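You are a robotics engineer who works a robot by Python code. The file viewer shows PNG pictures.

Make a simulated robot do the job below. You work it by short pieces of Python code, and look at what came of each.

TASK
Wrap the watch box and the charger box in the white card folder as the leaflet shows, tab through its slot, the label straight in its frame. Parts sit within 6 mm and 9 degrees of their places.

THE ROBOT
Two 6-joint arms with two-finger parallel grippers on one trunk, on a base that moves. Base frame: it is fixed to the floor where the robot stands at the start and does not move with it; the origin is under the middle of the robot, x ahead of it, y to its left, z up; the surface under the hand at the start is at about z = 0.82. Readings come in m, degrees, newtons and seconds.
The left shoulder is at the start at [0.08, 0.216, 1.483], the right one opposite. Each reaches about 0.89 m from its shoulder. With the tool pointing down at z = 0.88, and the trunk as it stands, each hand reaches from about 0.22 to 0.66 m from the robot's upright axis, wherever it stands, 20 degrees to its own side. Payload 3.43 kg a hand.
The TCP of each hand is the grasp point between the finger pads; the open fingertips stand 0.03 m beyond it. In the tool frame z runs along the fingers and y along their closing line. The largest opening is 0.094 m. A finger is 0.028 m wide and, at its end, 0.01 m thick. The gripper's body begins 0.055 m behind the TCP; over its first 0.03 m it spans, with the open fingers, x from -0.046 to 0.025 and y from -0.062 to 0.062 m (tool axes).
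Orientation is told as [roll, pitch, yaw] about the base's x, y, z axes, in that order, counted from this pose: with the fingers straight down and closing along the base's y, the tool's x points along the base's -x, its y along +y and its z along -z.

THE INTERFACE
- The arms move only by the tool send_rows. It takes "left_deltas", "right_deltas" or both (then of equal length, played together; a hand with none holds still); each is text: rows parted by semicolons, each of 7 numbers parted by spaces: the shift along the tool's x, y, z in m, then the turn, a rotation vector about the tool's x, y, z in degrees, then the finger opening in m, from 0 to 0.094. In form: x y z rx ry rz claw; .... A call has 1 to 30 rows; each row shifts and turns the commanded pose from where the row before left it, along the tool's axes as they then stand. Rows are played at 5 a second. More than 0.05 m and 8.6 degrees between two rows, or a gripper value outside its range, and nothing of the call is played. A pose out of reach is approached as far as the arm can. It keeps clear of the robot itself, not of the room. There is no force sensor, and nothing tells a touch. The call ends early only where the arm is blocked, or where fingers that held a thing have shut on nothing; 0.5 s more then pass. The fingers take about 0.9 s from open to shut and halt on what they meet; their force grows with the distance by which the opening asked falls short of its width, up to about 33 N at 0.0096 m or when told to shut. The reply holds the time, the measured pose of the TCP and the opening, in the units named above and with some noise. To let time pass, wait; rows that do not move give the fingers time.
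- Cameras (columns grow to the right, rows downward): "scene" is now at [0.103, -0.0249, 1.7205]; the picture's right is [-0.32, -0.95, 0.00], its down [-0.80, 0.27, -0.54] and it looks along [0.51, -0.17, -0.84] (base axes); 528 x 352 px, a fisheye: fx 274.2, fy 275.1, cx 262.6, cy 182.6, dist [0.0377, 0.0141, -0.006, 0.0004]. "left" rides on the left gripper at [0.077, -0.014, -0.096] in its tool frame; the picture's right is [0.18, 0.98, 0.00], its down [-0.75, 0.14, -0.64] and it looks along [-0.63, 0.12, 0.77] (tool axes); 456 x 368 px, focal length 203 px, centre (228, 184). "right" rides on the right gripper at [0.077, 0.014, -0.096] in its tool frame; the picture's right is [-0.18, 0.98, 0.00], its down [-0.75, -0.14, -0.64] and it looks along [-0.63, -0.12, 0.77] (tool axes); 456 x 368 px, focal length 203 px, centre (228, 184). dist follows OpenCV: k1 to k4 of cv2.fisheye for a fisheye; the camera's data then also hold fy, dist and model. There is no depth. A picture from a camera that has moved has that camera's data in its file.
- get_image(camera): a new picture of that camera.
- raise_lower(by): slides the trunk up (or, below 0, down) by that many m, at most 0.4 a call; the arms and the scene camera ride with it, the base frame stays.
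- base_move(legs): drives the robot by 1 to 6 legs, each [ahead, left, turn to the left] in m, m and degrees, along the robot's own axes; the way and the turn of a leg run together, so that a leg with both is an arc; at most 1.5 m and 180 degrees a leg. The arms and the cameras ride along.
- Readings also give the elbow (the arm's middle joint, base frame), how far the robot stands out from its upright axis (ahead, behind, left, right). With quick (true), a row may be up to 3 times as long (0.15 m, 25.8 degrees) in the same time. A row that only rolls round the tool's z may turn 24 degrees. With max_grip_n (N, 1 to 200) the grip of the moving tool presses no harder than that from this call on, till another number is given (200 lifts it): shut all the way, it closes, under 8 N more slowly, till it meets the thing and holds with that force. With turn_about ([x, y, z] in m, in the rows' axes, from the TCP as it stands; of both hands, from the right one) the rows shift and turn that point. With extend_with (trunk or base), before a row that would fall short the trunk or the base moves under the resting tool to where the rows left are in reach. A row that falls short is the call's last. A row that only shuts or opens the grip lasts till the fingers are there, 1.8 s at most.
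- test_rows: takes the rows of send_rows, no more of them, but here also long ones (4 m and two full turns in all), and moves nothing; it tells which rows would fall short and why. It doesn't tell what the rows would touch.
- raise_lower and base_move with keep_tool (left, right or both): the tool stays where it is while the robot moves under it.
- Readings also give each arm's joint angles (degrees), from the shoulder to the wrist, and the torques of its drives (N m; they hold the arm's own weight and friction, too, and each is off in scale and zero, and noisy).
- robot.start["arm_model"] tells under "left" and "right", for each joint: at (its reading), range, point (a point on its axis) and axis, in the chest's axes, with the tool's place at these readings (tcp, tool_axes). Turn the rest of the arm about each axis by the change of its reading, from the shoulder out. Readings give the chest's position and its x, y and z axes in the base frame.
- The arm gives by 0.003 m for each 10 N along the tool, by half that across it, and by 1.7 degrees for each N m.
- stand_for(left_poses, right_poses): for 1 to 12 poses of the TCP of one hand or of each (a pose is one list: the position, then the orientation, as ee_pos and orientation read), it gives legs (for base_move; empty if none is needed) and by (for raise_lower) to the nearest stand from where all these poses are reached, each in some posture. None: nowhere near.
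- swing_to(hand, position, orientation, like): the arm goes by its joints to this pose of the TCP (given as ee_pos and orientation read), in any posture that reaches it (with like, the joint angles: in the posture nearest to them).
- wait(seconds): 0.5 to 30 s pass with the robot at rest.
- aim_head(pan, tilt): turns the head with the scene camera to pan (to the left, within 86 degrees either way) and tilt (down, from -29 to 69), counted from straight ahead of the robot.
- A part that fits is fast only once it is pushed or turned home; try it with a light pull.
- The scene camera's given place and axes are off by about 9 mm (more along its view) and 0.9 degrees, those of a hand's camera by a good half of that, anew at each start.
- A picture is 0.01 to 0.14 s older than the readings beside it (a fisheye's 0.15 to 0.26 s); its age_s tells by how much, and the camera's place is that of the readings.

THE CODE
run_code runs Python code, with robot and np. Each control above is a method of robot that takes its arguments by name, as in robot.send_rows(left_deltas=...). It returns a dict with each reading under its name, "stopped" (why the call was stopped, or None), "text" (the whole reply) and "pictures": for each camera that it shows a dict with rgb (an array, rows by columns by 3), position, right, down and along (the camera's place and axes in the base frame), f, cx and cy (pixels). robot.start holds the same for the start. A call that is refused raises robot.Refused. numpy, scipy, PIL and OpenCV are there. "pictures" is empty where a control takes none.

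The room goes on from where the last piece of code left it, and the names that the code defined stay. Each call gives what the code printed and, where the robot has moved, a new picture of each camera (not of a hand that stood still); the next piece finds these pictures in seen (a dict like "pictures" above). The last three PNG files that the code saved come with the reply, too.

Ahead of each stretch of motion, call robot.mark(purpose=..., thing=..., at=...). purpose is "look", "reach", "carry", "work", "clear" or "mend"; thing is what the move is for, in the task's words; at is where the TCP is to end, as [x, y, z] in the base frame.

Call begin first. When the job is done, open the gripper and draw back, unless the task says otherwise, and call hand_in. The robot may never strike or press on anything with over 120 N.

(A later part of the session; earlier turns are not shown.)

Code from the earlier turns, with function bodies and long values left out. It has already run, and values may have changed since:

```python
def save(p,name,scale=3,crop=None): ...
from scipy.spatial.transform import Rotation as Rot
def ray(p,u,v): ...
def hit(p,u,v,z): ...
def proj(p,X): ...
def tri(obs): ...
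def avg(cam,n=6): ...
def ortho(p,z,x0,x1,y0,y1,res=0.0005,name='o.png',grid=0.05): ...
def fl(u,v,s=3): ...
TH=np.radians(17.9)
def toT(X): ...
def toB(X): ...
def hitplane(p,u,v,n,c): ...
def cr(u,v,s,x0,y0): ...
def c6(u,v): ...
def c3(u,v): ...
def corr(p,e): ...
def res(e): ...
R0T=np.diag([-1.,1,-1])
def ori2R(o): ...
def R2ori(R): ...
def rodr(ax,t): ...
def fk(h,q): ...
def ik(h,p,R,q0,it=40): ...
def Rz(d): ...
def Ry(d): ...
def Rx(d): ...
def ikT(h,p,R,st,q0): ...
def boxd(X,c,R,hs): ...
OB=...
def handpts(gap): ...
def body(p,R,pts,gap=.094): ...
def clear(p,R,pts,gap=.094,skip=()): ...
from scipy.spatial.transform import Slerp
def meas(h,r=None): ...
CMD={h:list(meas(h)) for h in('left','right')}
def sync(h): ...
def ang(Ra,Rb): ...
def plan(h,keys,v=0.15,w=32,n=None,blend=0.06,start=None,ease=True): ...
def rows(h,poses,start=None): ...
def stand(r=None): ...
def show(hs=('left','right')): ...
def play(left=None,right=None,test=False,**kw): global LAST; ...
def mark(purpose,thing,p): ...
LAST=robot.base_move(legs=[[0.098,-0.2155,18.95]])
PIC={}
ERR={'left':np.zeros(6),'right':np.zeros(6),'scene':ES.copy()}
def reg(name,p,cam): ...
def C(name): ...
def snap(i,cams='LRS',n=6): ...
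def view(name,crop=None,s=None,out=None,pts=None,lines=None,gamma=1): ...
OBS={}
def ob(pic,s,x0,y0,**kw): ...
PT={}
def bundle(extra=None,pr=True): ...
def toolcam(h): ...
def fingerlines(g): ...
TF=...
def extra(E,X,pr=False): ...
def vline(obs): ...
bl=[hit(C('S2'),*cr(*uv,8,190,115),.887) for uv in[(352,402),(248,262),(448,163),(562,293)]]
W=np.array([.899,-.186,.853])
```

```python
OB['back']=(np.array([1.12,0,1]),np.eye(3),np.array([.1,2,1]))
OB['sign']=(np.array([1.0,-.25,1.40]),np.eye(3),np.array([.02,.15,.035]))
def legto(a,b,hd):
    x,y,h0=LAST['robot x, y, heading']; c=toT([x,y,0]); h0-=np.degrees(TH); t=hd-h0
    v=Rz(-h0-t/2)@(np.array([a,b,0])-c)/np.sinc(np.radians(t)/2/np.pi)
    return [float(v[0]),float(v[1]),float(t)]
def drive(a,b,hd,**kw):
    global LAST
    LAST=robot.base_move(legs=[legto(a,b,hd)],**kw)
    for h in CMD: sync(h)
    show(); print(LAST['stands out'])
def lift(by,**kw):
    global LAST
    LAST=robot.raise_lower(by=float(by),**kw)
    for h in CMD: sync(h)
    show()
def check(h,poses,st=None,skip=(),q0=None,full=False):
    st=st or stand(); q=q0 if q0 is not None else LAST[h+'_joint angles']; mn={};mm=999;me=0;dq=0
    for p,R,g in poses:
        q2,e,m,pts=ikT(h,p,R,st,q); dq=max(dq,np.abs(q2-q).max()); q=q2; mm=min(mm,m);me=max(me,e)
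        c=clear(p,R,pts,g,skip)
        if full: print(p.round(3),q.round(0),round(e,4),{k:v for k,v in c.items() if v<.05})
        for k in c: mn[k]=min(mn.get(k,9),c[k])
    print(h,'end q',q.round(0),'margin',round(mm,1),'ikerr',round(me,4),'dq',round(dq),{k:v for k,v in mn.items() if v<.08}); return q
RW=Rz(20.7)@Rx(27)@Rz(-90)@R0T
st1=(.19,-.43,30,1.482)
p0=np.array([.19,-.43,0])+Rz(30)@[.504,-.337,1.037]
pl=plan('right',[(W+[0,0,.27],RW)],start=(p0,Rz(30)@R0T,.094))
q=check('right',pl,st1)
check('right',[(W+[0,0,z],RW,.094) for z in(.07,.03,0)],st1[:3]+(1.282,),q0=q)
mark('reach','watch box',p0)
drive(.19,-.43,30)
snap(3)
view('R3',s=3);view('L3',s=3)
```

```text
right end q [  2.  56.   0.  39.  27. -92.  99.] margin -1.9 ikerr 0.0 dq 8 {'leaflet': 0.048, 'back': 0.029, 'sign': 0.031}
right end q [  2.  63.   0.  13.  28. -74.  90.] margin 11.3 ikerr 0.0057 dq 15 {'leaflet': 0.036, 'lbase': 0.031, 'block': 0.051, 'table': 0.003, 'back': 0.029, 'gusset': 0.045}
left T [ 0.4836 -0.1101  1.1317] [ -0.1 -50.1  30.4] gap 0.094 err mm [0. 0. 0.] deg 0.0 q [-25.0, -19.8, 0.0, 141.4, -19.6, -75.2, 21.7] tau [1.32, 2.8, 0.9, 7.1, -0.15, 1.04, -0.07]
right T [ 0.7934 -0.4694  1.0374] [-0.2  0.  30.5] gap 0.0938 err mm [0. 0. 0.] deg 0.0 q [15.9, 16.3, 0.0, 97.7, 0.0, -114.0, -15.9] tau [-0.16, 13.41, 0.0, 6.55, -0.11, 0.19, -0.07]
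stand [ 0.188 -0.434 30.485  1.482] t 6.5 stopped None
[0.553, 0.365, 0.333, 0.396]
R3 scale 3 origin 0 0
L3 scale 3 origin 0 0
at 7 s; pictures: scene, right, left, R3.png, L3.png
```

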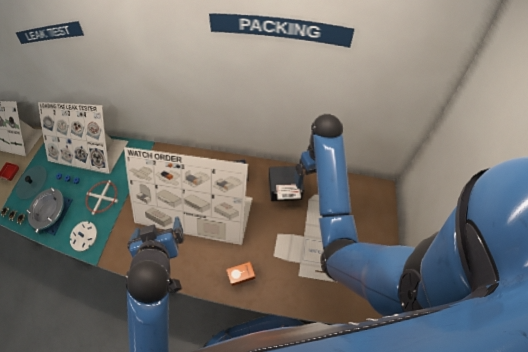

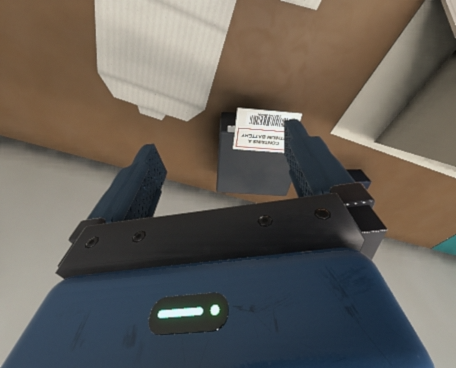

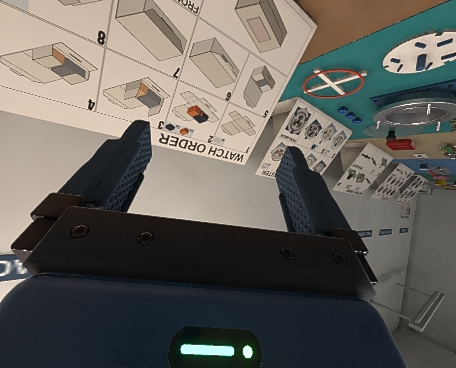

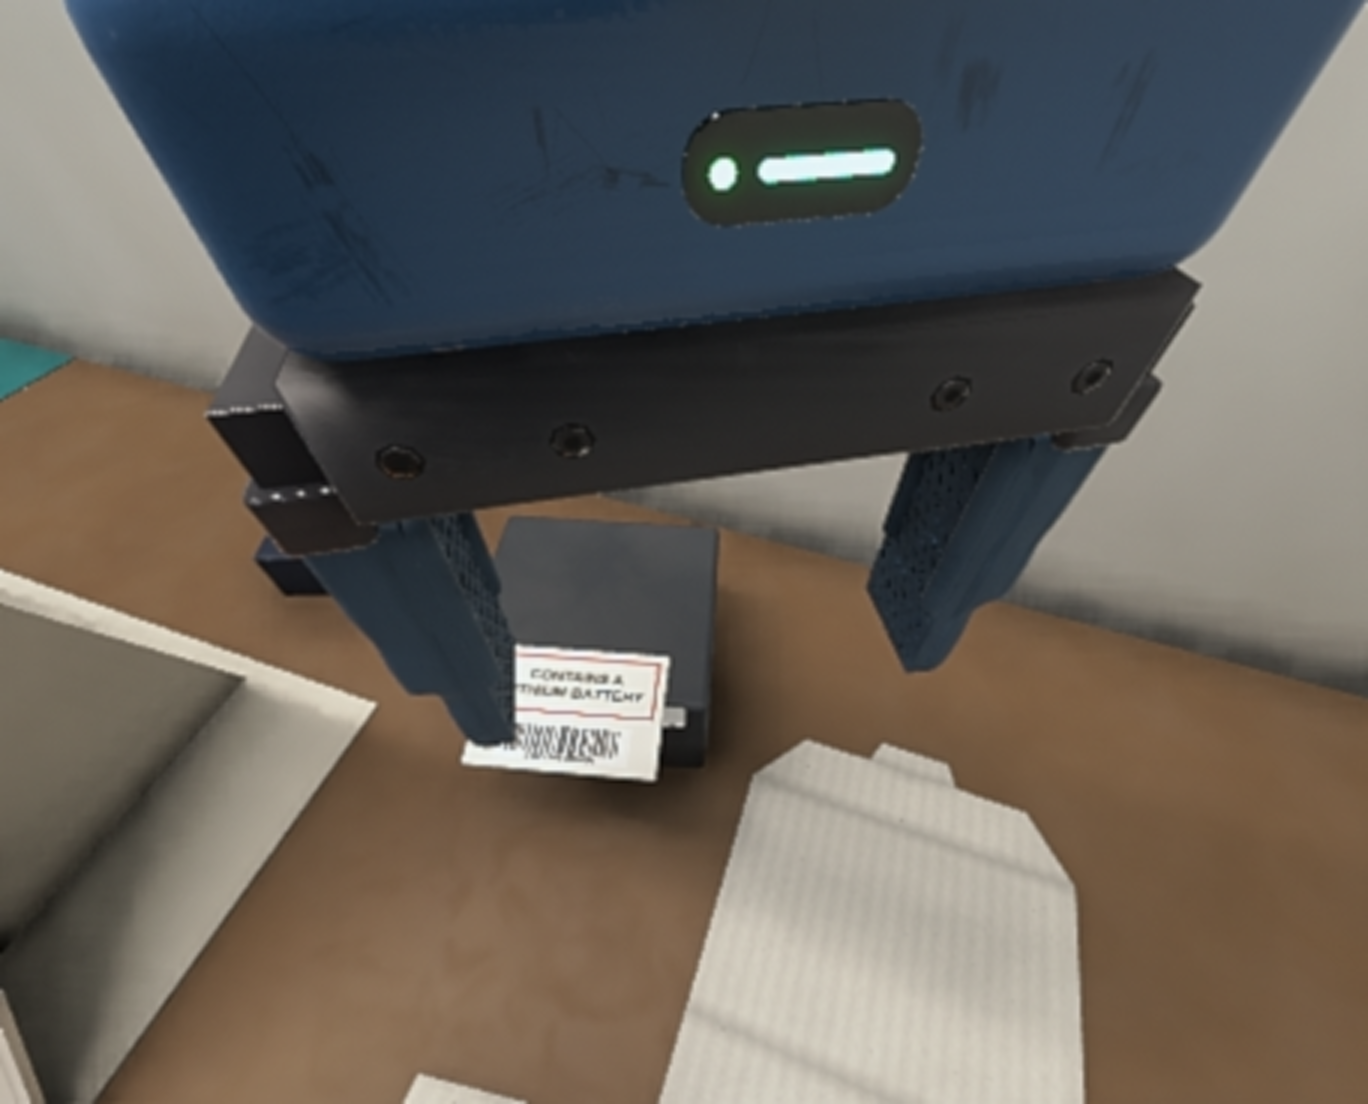

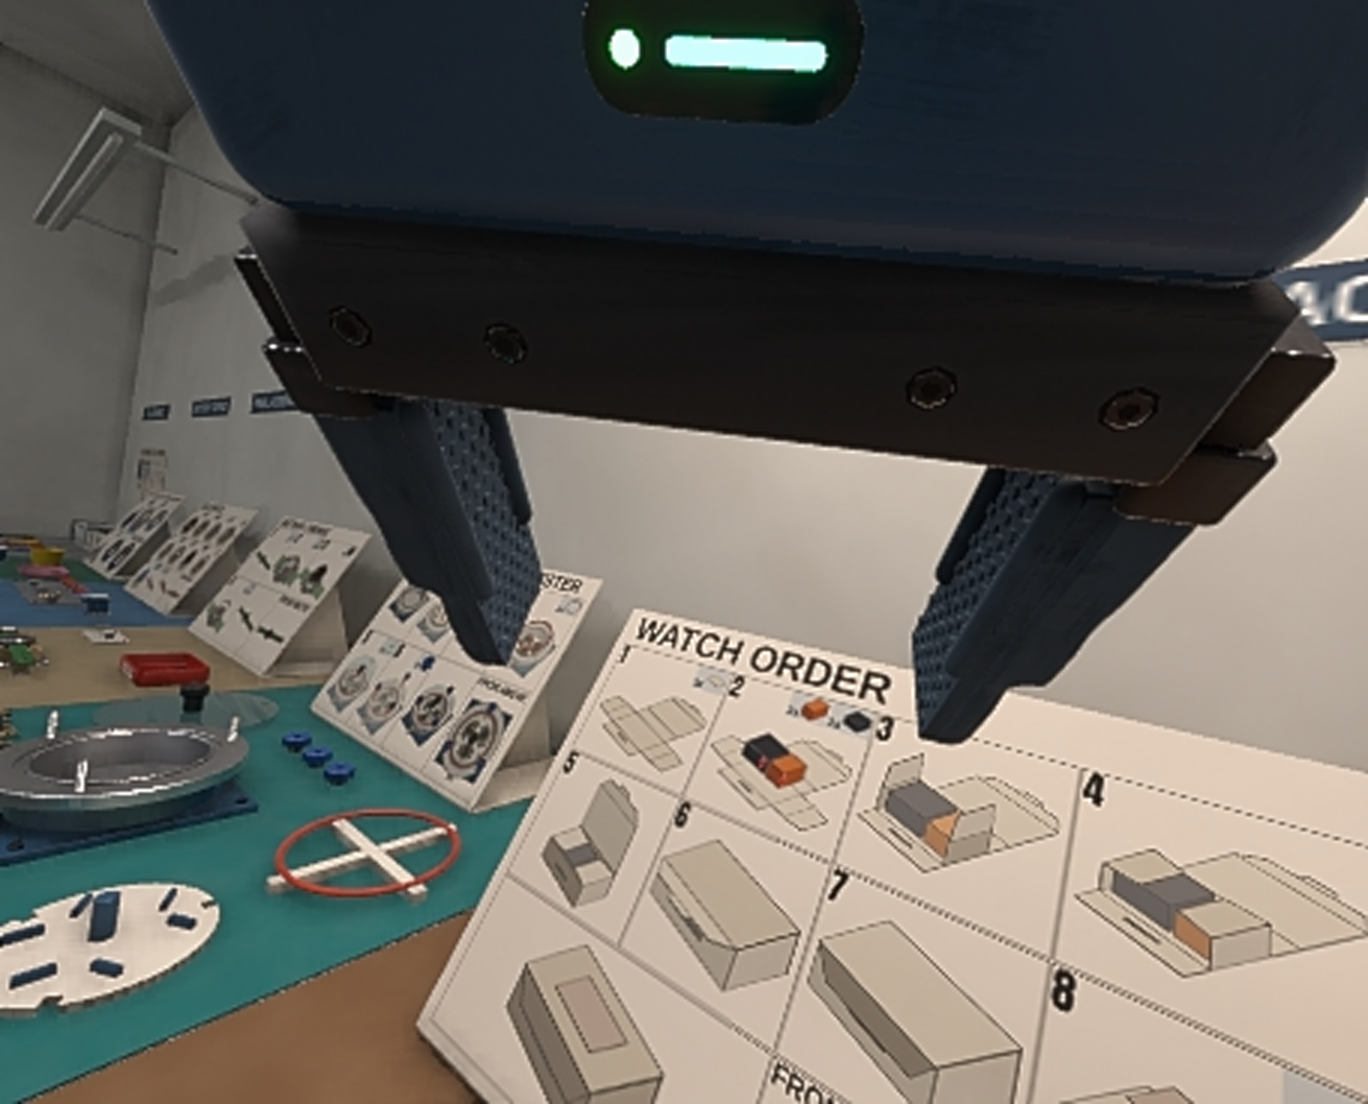

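```python
ob('R3',3,0,0,lbFL=(460,765),lbFR=(656,781),lbBRc=(670,656),lidL=(752,774),lidR=(1075,886),tkL=(806,740),tkR=(1025,812),tabL=(882,744),tabR=(946,765),lbBR=(378,705),ltB=(417,1075),wFLt=(255,558),wFLb=(283,595))
ob('R3',3,0,0,tabL0=(869,760),tabR0=(955,788))
bundle(extra,False)
for k in('lbFL','lbFR','lbBRc','lidL','lidR','tkL','tkR','tabL','tabR','ltB','wFLt','wFLb','wFRt','wFRb','wBRt','fL','fR','bBL','c3b'): print(k,PT[k],{n:round(float(np.linalg.norm(proj(C(n),PT[k])[0]-uv)),1) for n,uv in OBS[k].items()})
def mixR(a,b,t): return Slerp([0,1],Rot.from_matrix([a,b]))(t).as_matrix()
pl=plan('right',[([.872,-.37,1.055],mixR(CMD['right'][1],RW,.35)),(W+[0,0,.28],RW)],blend=.15)
q=check('right',pl,full=True)
check('right',[(W+[0,0,z],RW,.094) for z in(.06,.03,0)],stand()[:3]+(1.262,),q0=q,full=True)
for dz in np.arange(0,.23,.04): check('right',[(W+[0,0,.28-dz],RW,.094)],stand()[:3]+(1.482-dz,),q0=q)
play(right=pl,test=True)
```

```text
{'left': array([-0.0069, -0.0027,  0.0011, -0.0019,  0.0002, -0.0016]), 'right': array([-0.0041, -0.007 , -0.0051, -0.0116, -0.0096,  0.0017]), 'scene': array([-0.0034, -0.0014,  0.0034,  0.0096,  0.0125,  0.0109])}
lbFL [ 0.7745 -0.3713  0.8911] {'L1': 0.5, 'S0': 0.5, 'L2': 0.4, 'R3': 0.0}
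lbFR [ 0.7959 -0.4503  0.8928] {'L1': 0.2, 'S0': 0.2, 'R3': 0.1}
lbBRc [ 0.8492 -0.4362  0.8964] {'L1': 1.1, 'S0': 0.1, 'L2': 0.8, 'R3': 0.2}
lidL [ 0.8385 -0.485   0.8187] {'L1': 0.8, 'S0': 0.7, 'R3': 0.4}
lidR [ 0.841  -0.6428  0.8175] {'L1': 0.2, 'S0': 0.2, 'R3': 0.1}
tkL [ 0.867  -0.507   0.8187] {'L1': 0.2, 'S0': 0.2, 'R3': 0.1}
tkR [ 0.8672 -0.6196  0.8198] {'L1': 0.3, 'S0': 0.5, 'R3': 0.2}
tabL [ 0.8787 -0.5467  0.8182] {'L1': 0.3, 'S0': 0.2, 'R3': 0.2}
tabR [ 0.878  -0.58    0.8197] {'L1': 0.5, 'S0': 0.1, 'R3': 0.3}
ltB [ 0.6764 -0.3912  0.8203] {'R2': 0.6, 'L1': 0.6, 'S0': 0.8, 'R3': 0.4}
wFLt [ 0.8497 -0.1604  0.851 ] {'R2': 0.3, 'R3': 0.4}
wFLb [ 0.8463 -0.1641  0.8168] {'R2': 0.2, 'R3': 0.2}
wFRt [ 0.8753 -0.2397  0.8532] {'R0': 0.2, 'R2': 0.2}
wFRb [ 0.8799 -0.2367  0.8133] {'R0': 0.2, 'R2': 0.2}
wBRt [ 0.9506 -0.2111  0.8526] {'R0': 0.3, 'R2': 0.3}
fL [ 0.5394 -0.4849  0.8166] {'R2': 0.2, 'R0': 0.1, 'S0': 0.6}
fR [ 0.5404 -0.6431  0.8156] {'R2': 0.0, 'R0': 0.1}
bBL [ 0.6853 -0.4846  0.8181] {'R2': 0.2, 'L0': 0.7, 'L1': 0.9, 'S0': 0.4}
c3b [ 0.4632 -0.2769  0.8193] {'R0': 0.0, 'L0': 0.0}
[ 0.799 -0.463  1.039] [  16.   18.    0.   96.    0. -115.  -13.] 0.0 {}
[ 0.81  -0.448  1.041] [  15.   21.    0.   92.    1. -115.   -7.] 0.0 {}
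[ 0.824 -0.431  1.044] [  14.   24.    0.   87.    3. -114.    1.] 0.0 {}
[ 0.838 -0.413  1.047] [  13.   28.    0.   81.    5. -114.    8.] 0.0 {}
[ 0.85  -0.396  1.051] [  12.   32.    0.   76.    6. -113.   15.] 0.0 {}
[ 0.86  -0.379  1.055] [  11.   35.    0.   71.    8. -111.   22.] 0.0 {}
[ 0.868 -0.362  1.06 ] [  11.   38.    0.   67.   10. -110.   30.] 0.0 {}
[ 0.874 -0.345  1.066] [  10.   40.    0.   63.   12. -109.   37.] 0.0 {}
[ 0.878 -0.328  1.073] [   9.   43.    0.   59.   14. -108.   44.] 0.0 {}
[ 0.881 -0.31   1.08 ] [   8.   45.    0.   57.   16. -107.   51.] 0.0 {'back': 0.049}
[ 0.883 -0.293  1.088] [   7.   46.    0.   54.   18. -106.   58.] 0.0 {'back': 0.042}
[ 0.886 -0.276  1.095] [   7.   48.    0.   52.   20. -104.   65.] 0.0 {'back': 0.037, 'sign': 0.048}
[ 0.888 -0.259  1.102] [   6.   50.    0.   50.   21. -102.   72.] 0.0 {'back': 0.033, 'sign': 0.043}
[ 0.891 -0.242  1.109] [   5.   52.    0.   47.   23. -100.   78.] 0.0 {'back': 0.03, 'sign': 0.037}
[ 0.893 -0.225  1.117] [  4.  53.   0.  45.  24. -98.  85.] 0.0 {'back': 0.028, 'sign': 0.033}
[ 0.896 -0.207  1.124] [  3.  55.   0.  43.  26. -96.  92.] 0.0 {'back': 0.028, 'sign': 0.028}
[ 0.898 -0.193  1.13 ] [  2.  56.   0.  41.  26. -94.  97.] 0.0 {'back': 0.029, 'sign': 0.025}
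[ 0.899 -0.186  1.133] [  2.  57.   0.  40.  27. -92. 100.] 0.0001 {'back': 0.029, 'sign': 0.024}
right end q [  2.  57.   0.  40.  27. -92. 100.] margin 0.3 ikerr 0.0001 dq 7 {'leaflet': 0.062, 'back': 0.028, 'sign': 0.024}
[ 0.899 -0.186  0.913] [  2.  57.   0.  40.  27. -92. 100.] 0.0001 {'leaflet': 0.036, 'back': 0.029, 'gusset': 0.045}
[ 0.899 -0.186  0.883] [  2.  58.   0.  33.  27. -87.  97.] 0.0 {'leaflet': 0.038, 'lbase': 0.047, 'table': 0.033, 'back': 0.029, 'gusset': 0.045}
[ 0.899 -0.186  0.853] [  2.  61.   0.  20.  27. -79.  93.] 0.0 {'leaflet': 0.04, 'lbase': 0.031, 'table': 0.003, 'back': 0.029, 'gusset': 0.045}
right end q [  2.  61.   0.  20.  27. -79.  93.] margin 18.5 ikerr 0.0001 dq 13 {'leaflet': 0.036, 'lbase': 0.031, 'block': 0.051, 'table': 0.003, 'back': 0.029, 'gusset': 0.045}
right end q [  2.  57.   0.  40.  27. -92. 100.] margin 22.5 ikerr 0.0001 dq 0 {'leaflet': 0.072, 'back': 0.029, 'sign': 0.024}
right end q [  2.  57.   0.  40.  27. -92. 100.] margin 22.5 ikerr 0.0001 dq 0 {'leaflet': 0.066, 'back': 0.029, 'gusset': 0.062, 'sign': 0.056}
right end q [  2.  57.   0.  40.  27. -92. 100.] margin 22.5 ikerr 0.0001 dq 0 {'leaflet': 0.065, 'back': 0.029, 'gusset': 0.045}
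right end q [  2.  57.   0.  40.  27. -92. 100.] margin 22.5 ikerr 0.0001 dq 0 {'leaflet': 0.07, 'back': 0.029, 'gusset': 0.045}
right end q [  2.  57.   0.  40.  27. -92. 100.] margin 22.5 ikerr 0.0001 dq 0 {'leaflet': 0.054, 'back': 0.029, 'gusset': 0.045}
right end q [  2.  57.   0.  40.  27. -92. 100.] margin 22.5 ikerr 0.0001 dq 0 {'leaflet': 0.037, 'back': 0.029, 'gusset': 0.045}
every row is in reach
at 7 s; pictures: scene
```

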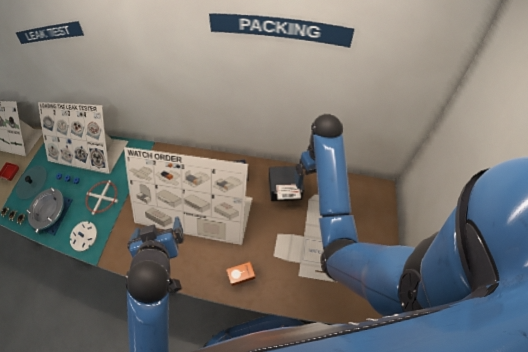

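```python
pl=plan('right',[([.872,-.37,1.052],mixR(CMD['right'][1],RW,.35)),(W+[-.006,0,.28],RW)],blend=.15)
mark('reach','watch box',W)
r=play(right=pl)
snap(4,'RS')
def boxlines(c,yaw,hx,hy,z0,z1):
    Q=np.array([[hx,hy],[hx,-hy],[-hx,-hy],[-hx,hy],[hx,hy]])@Rz(yaw)[:2,:2].T+np.array(c)[:2]
    return [np.c_[Q,np.full(5,z1)]]+[[[*q,z0],[*q,z1]] for q in Q[:4]]
view('R4',s=3,lines=boxlines(W,20.7,.0405,.0405,.817,.855))
```

```text
right T [ 0.8954 -0.1888  1.1306] [ -0.4  27.3 -69.5] gap 0.0938 err mm [ 2.4 -2.8 -2.4] deg 0.5 q [1.7, 55.5, 0.0, 42.1, 27.1, -93.4, 100.7] tau [-0.48, 22.89, 0.05, 7.14, 0.53, 0.23, -0.1]
stand [ 0.189 -0.438 30.44   1.482] t 11.1 stopped None
R4 scale 3 origin 0 0
at 11 s; pictures: scene, right, left, R4.png
```

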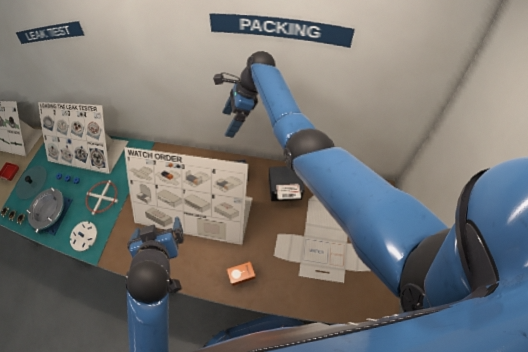

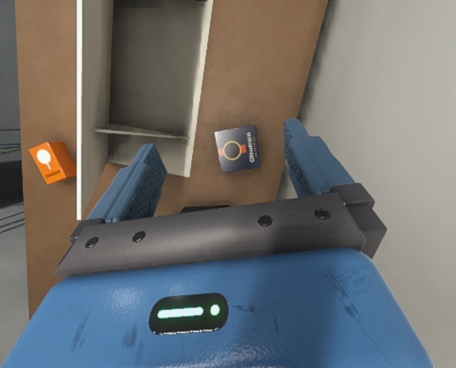

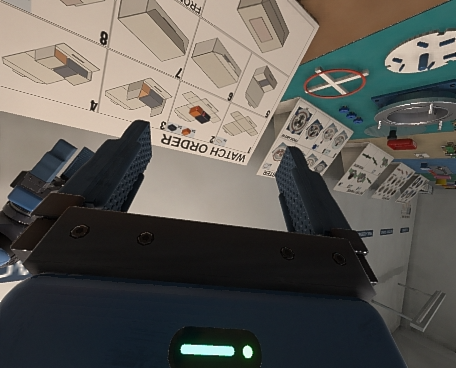

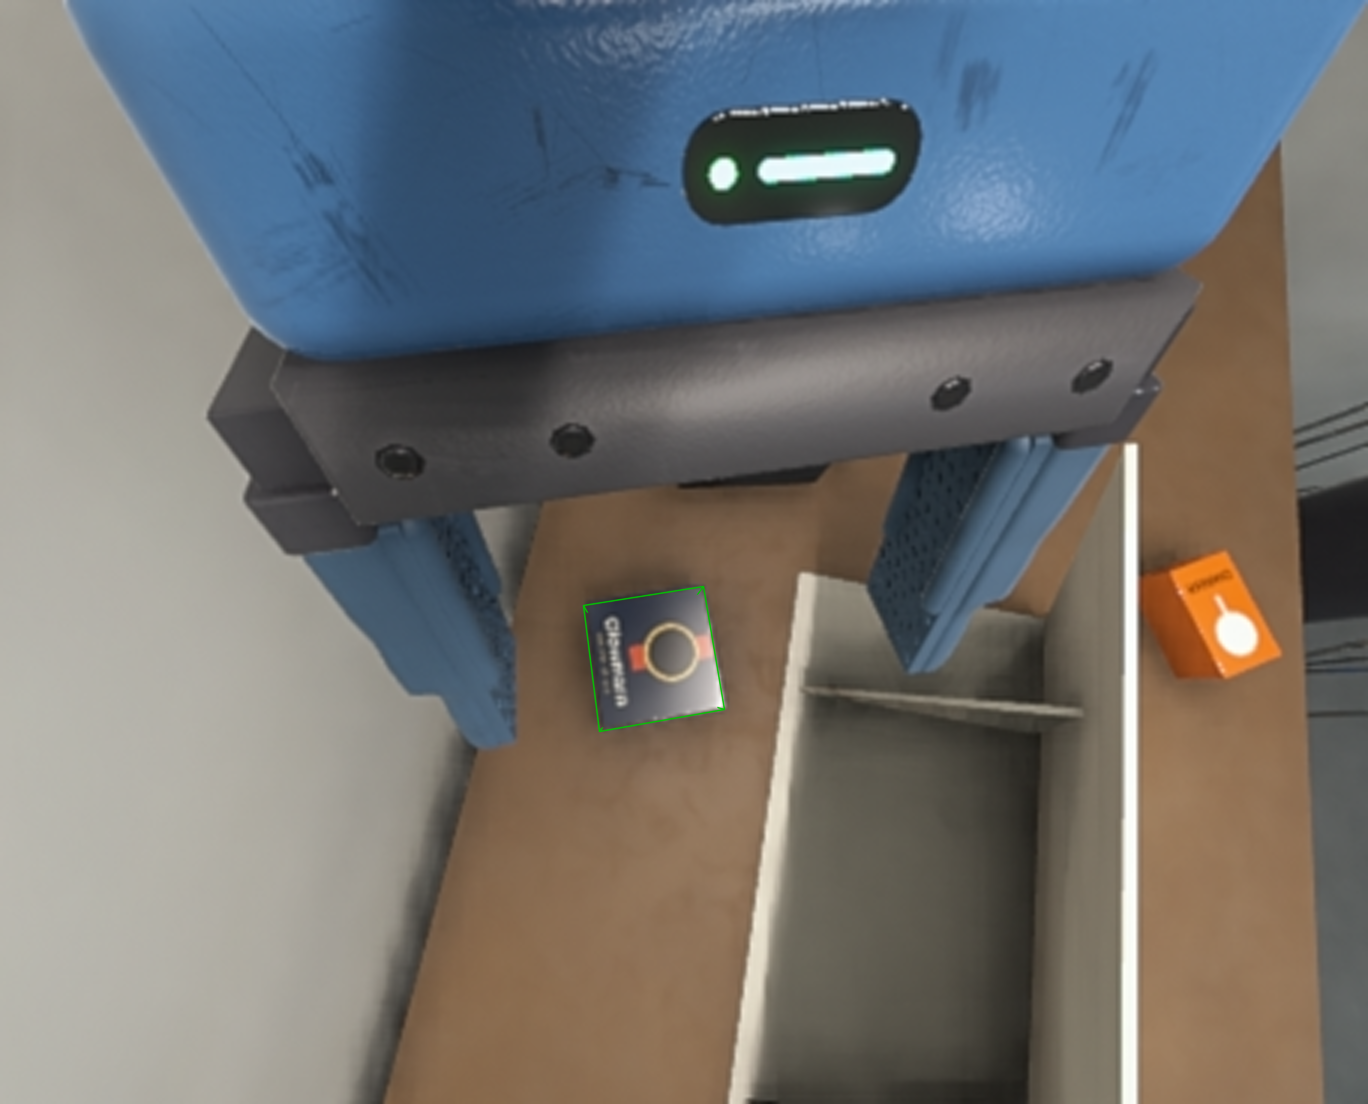

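```python
ob('R4',3,0,0,wBRt=(583,604),wFRt=(705,586),wFLt=(725,709),wBLt=(600,731),lbBR=(799,573),c1=(1168,568),c2=(1227,552),c3=(1282,654),c4=(1228,679))
view('S4',(265,165,375,295),8,out='s4.png')
lift(-0.22)
snap(5,'RS')
view('R5',s=3,lines=boxlines(W,20.7,.0405,.0405,.817,.855))
```

```text
S4 scale 8 origin 265 165
left T [ 0.4864 -0.1118  0.9125] [  0.2 -50.1  30.2] gap 0.094 err mm [0. 0. 0.] deg 0.0 q [-25.0, -19.8, 0.0, 141.5, -19.6, -75.3, 21.6] tau [0.86, 2.17, 0.71, 6.48, -0.23, 1.02, -0.01]
right T [ 0.8942 -0.189   0.9118] [ -0.4  27.3 -69.5] gap 0.0938 err mm [0. 0. 0.] deg 0.0 q [1.7, 55.3, 0.0, 42.7, 27.1, -93.7, 100.9] tau [-0.44, 23.48, 0.25, 6.47, 0.6, 0.3, -0.1]
stand [ 0.191 -0.437 30.44   1.262] t 14.3 stopped None
R5 scale 3 origin 0 0
at 14 s; pictures: scene, right, left, s4.png, R5.png
```

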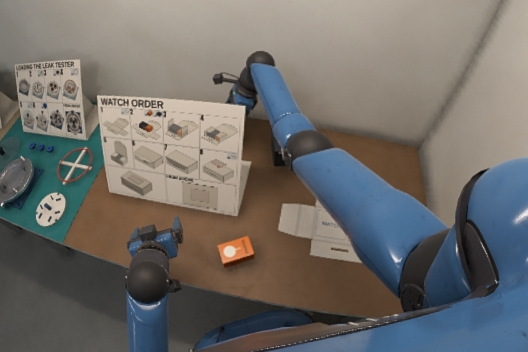

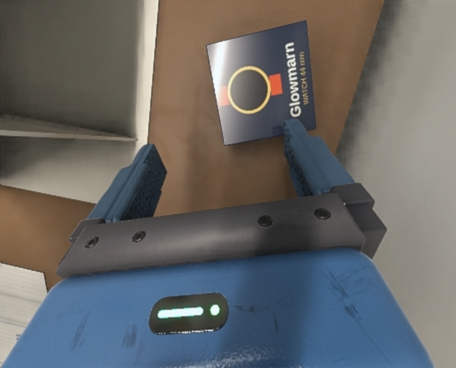

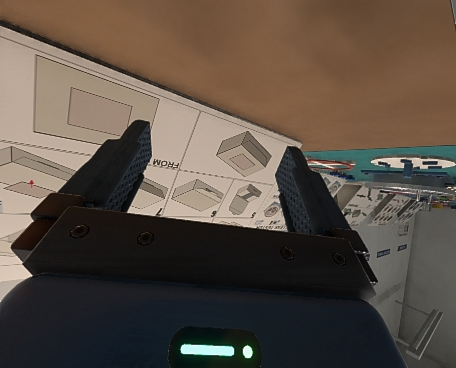

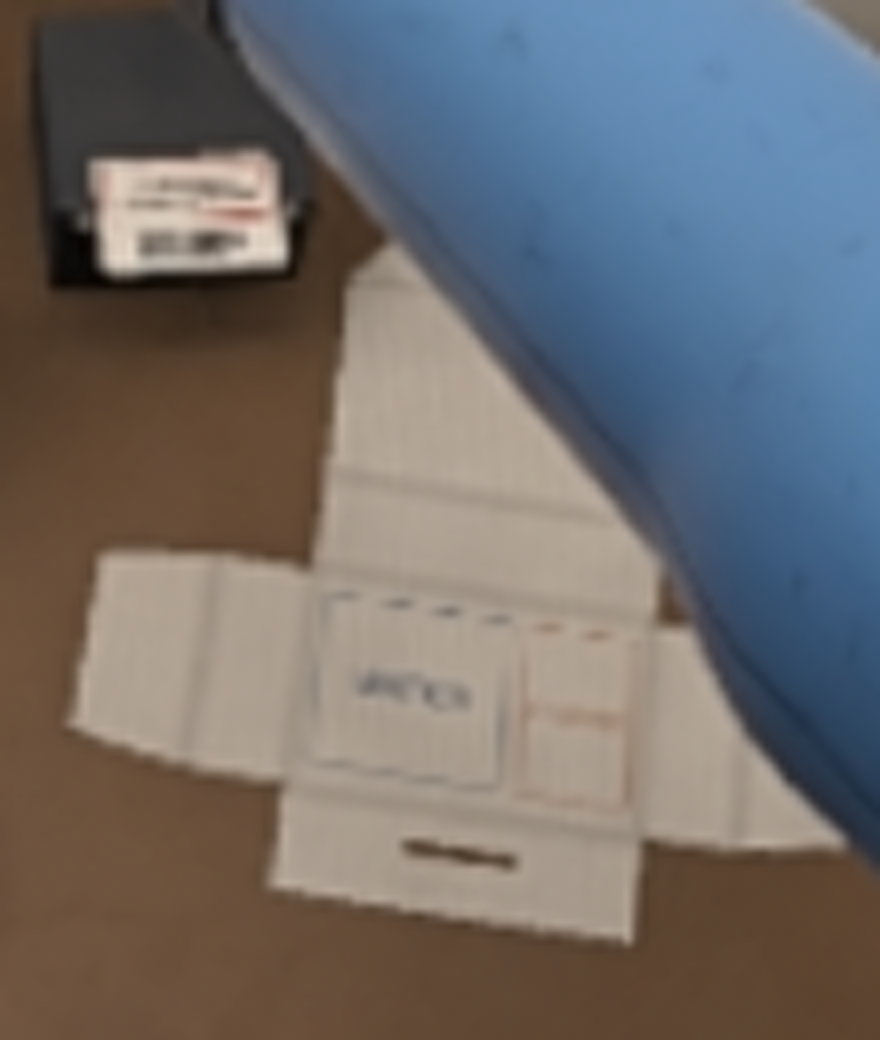

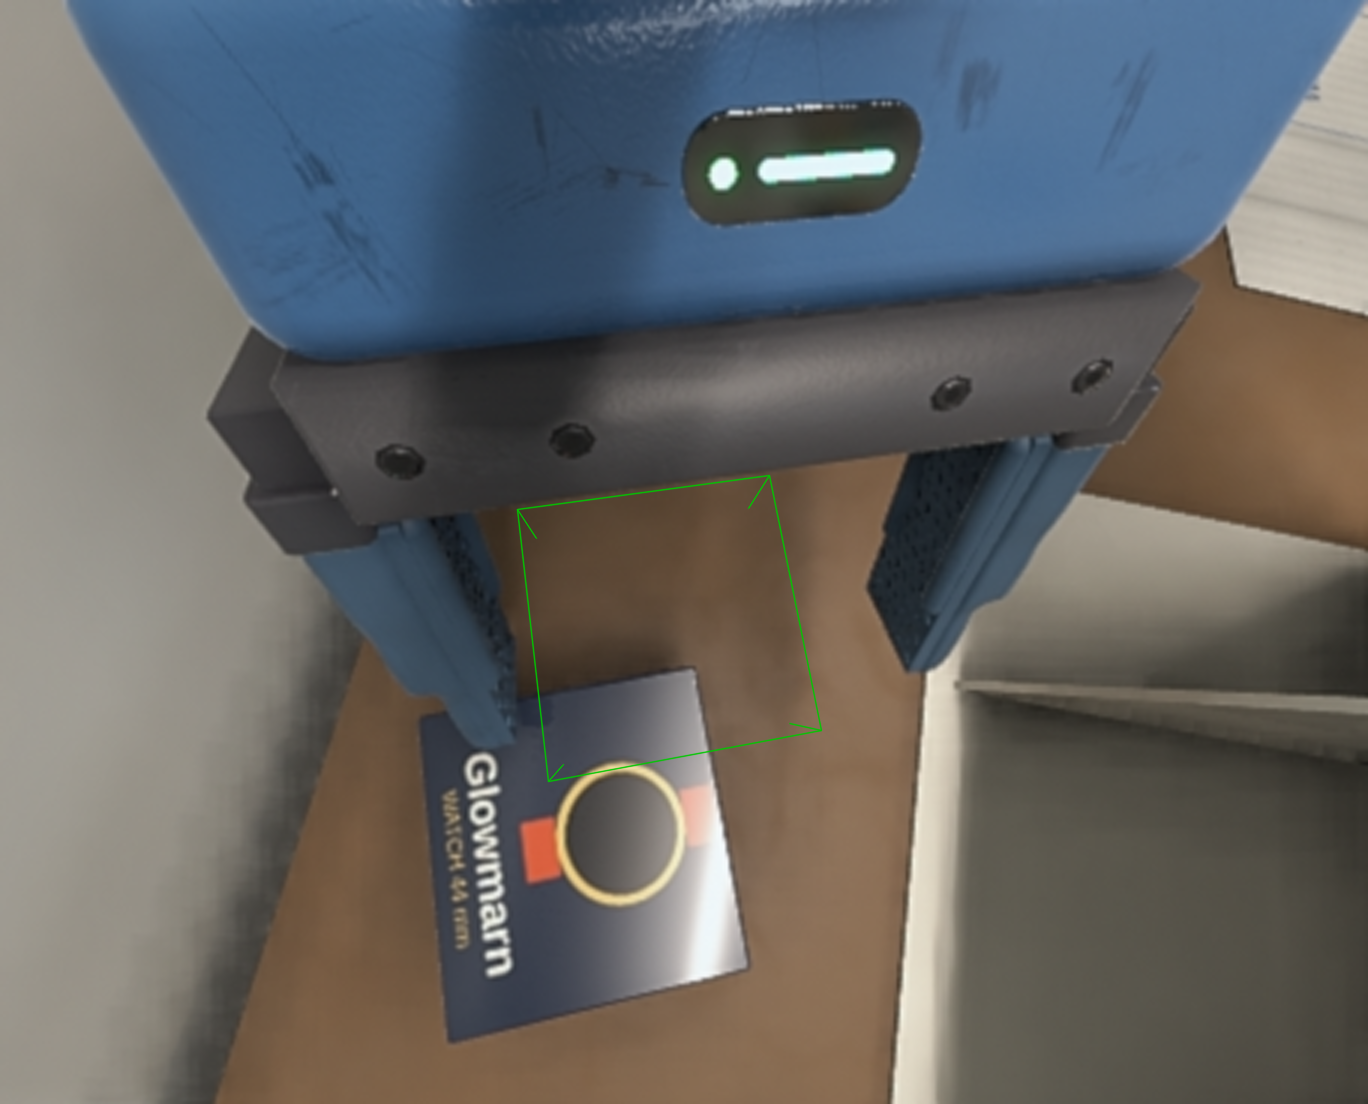

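```python
snap('5b','R')
fix=[[[.998,-.6,.817],[.998,-.25,.817],[.998,0,.817]],[[.61,-.271,.82],[.806,-.271,.82],[.806,0,.82]],[PT['ltB'],PT['ltF']]]
view('R5b',s=2,lines=fix)
view('R4',s=2,lines=fix)
cs=np.array([hit(C('R5'),*c3(*uv),.855) for uv in[(419,717),(695,667),(750,967),(449,1043)]]);print(cs,cs.mean(0),np.linalg.norm(cs-np.roll(cs,1,0),axis=1))
print(hit(C('R5'),*c3(958,684),.82),hit(C('R4'),*c3(806,689),.82))
```

```text
R5b scale 2 origin 0 0
R4 scale 2 origin 0 0
[[ 0.9624 -0.1438  0.855 ]
 [ 0.8874 -0.1733  0.855 ]
 [ 0.8571 -0.0969  0.855 ]
 [ 0.9318 -0.0667  0.855 ]] [ 0.9097 -0.1202  0.855 ] [0.083  0.0805 0.0822 0.0806]
[ 0.7878 -0.1881  0.82  ] [ 0.7862 -0.1869  0.82  ]
at 14 s; pictures: R5b.png, R4.png
```

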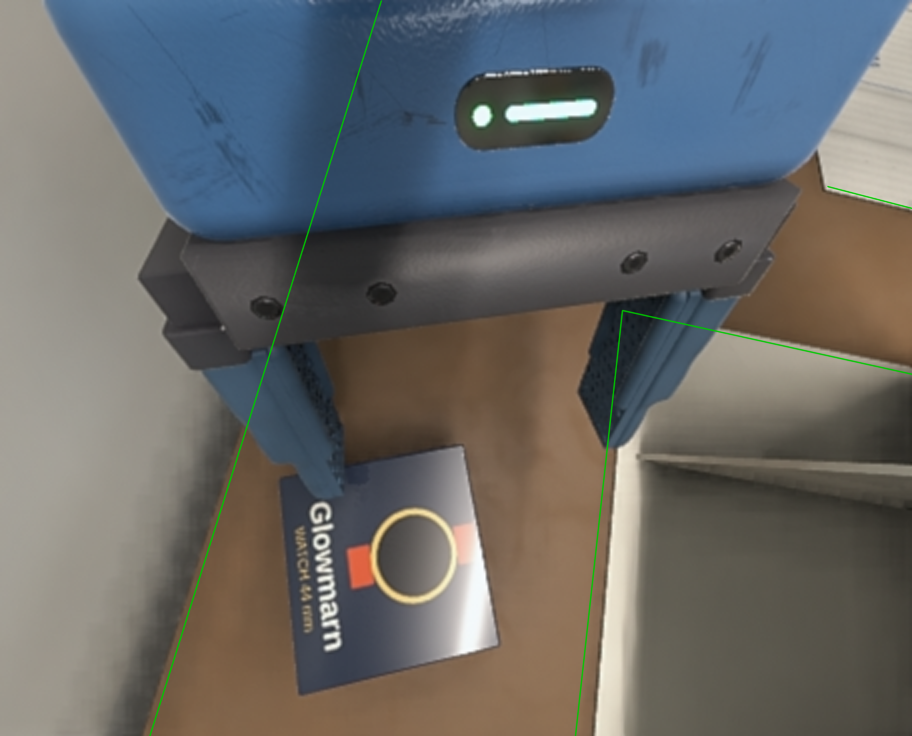

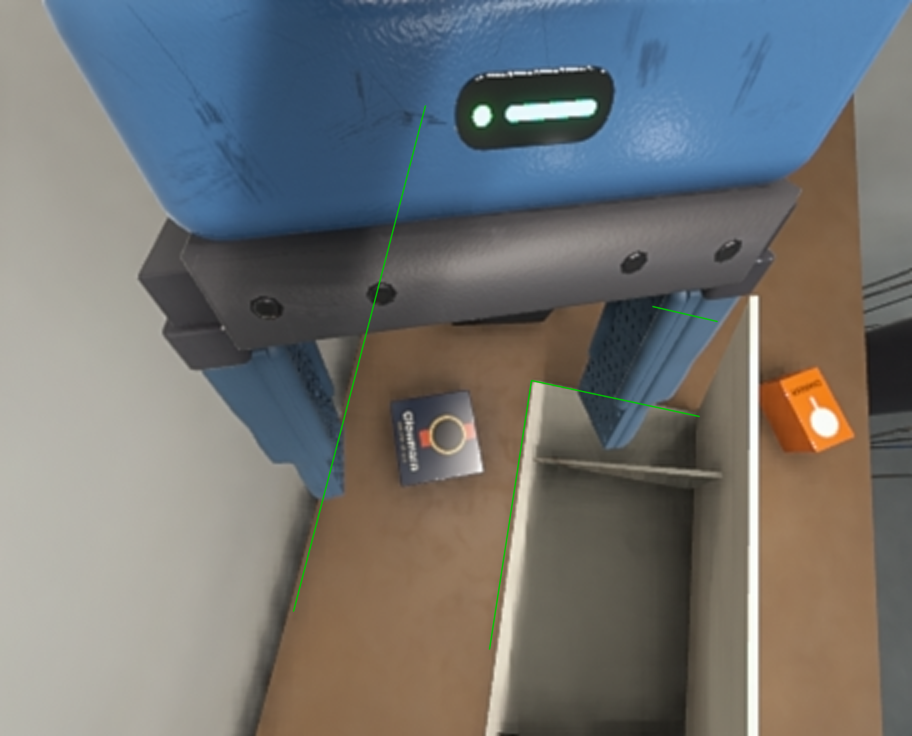

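```python
view('S4',s=3,gamma=.8)
view('S5',s=3,gamma=.8)
view('S2',s=3,gamma=.8)
```

```text
S4 scale 3 origin 0 0
S5 scale 3 origin 0 0
S2 scale 3 origin 0 0
at 14 s; pictures: S4.png, S5.png, S2.png
```

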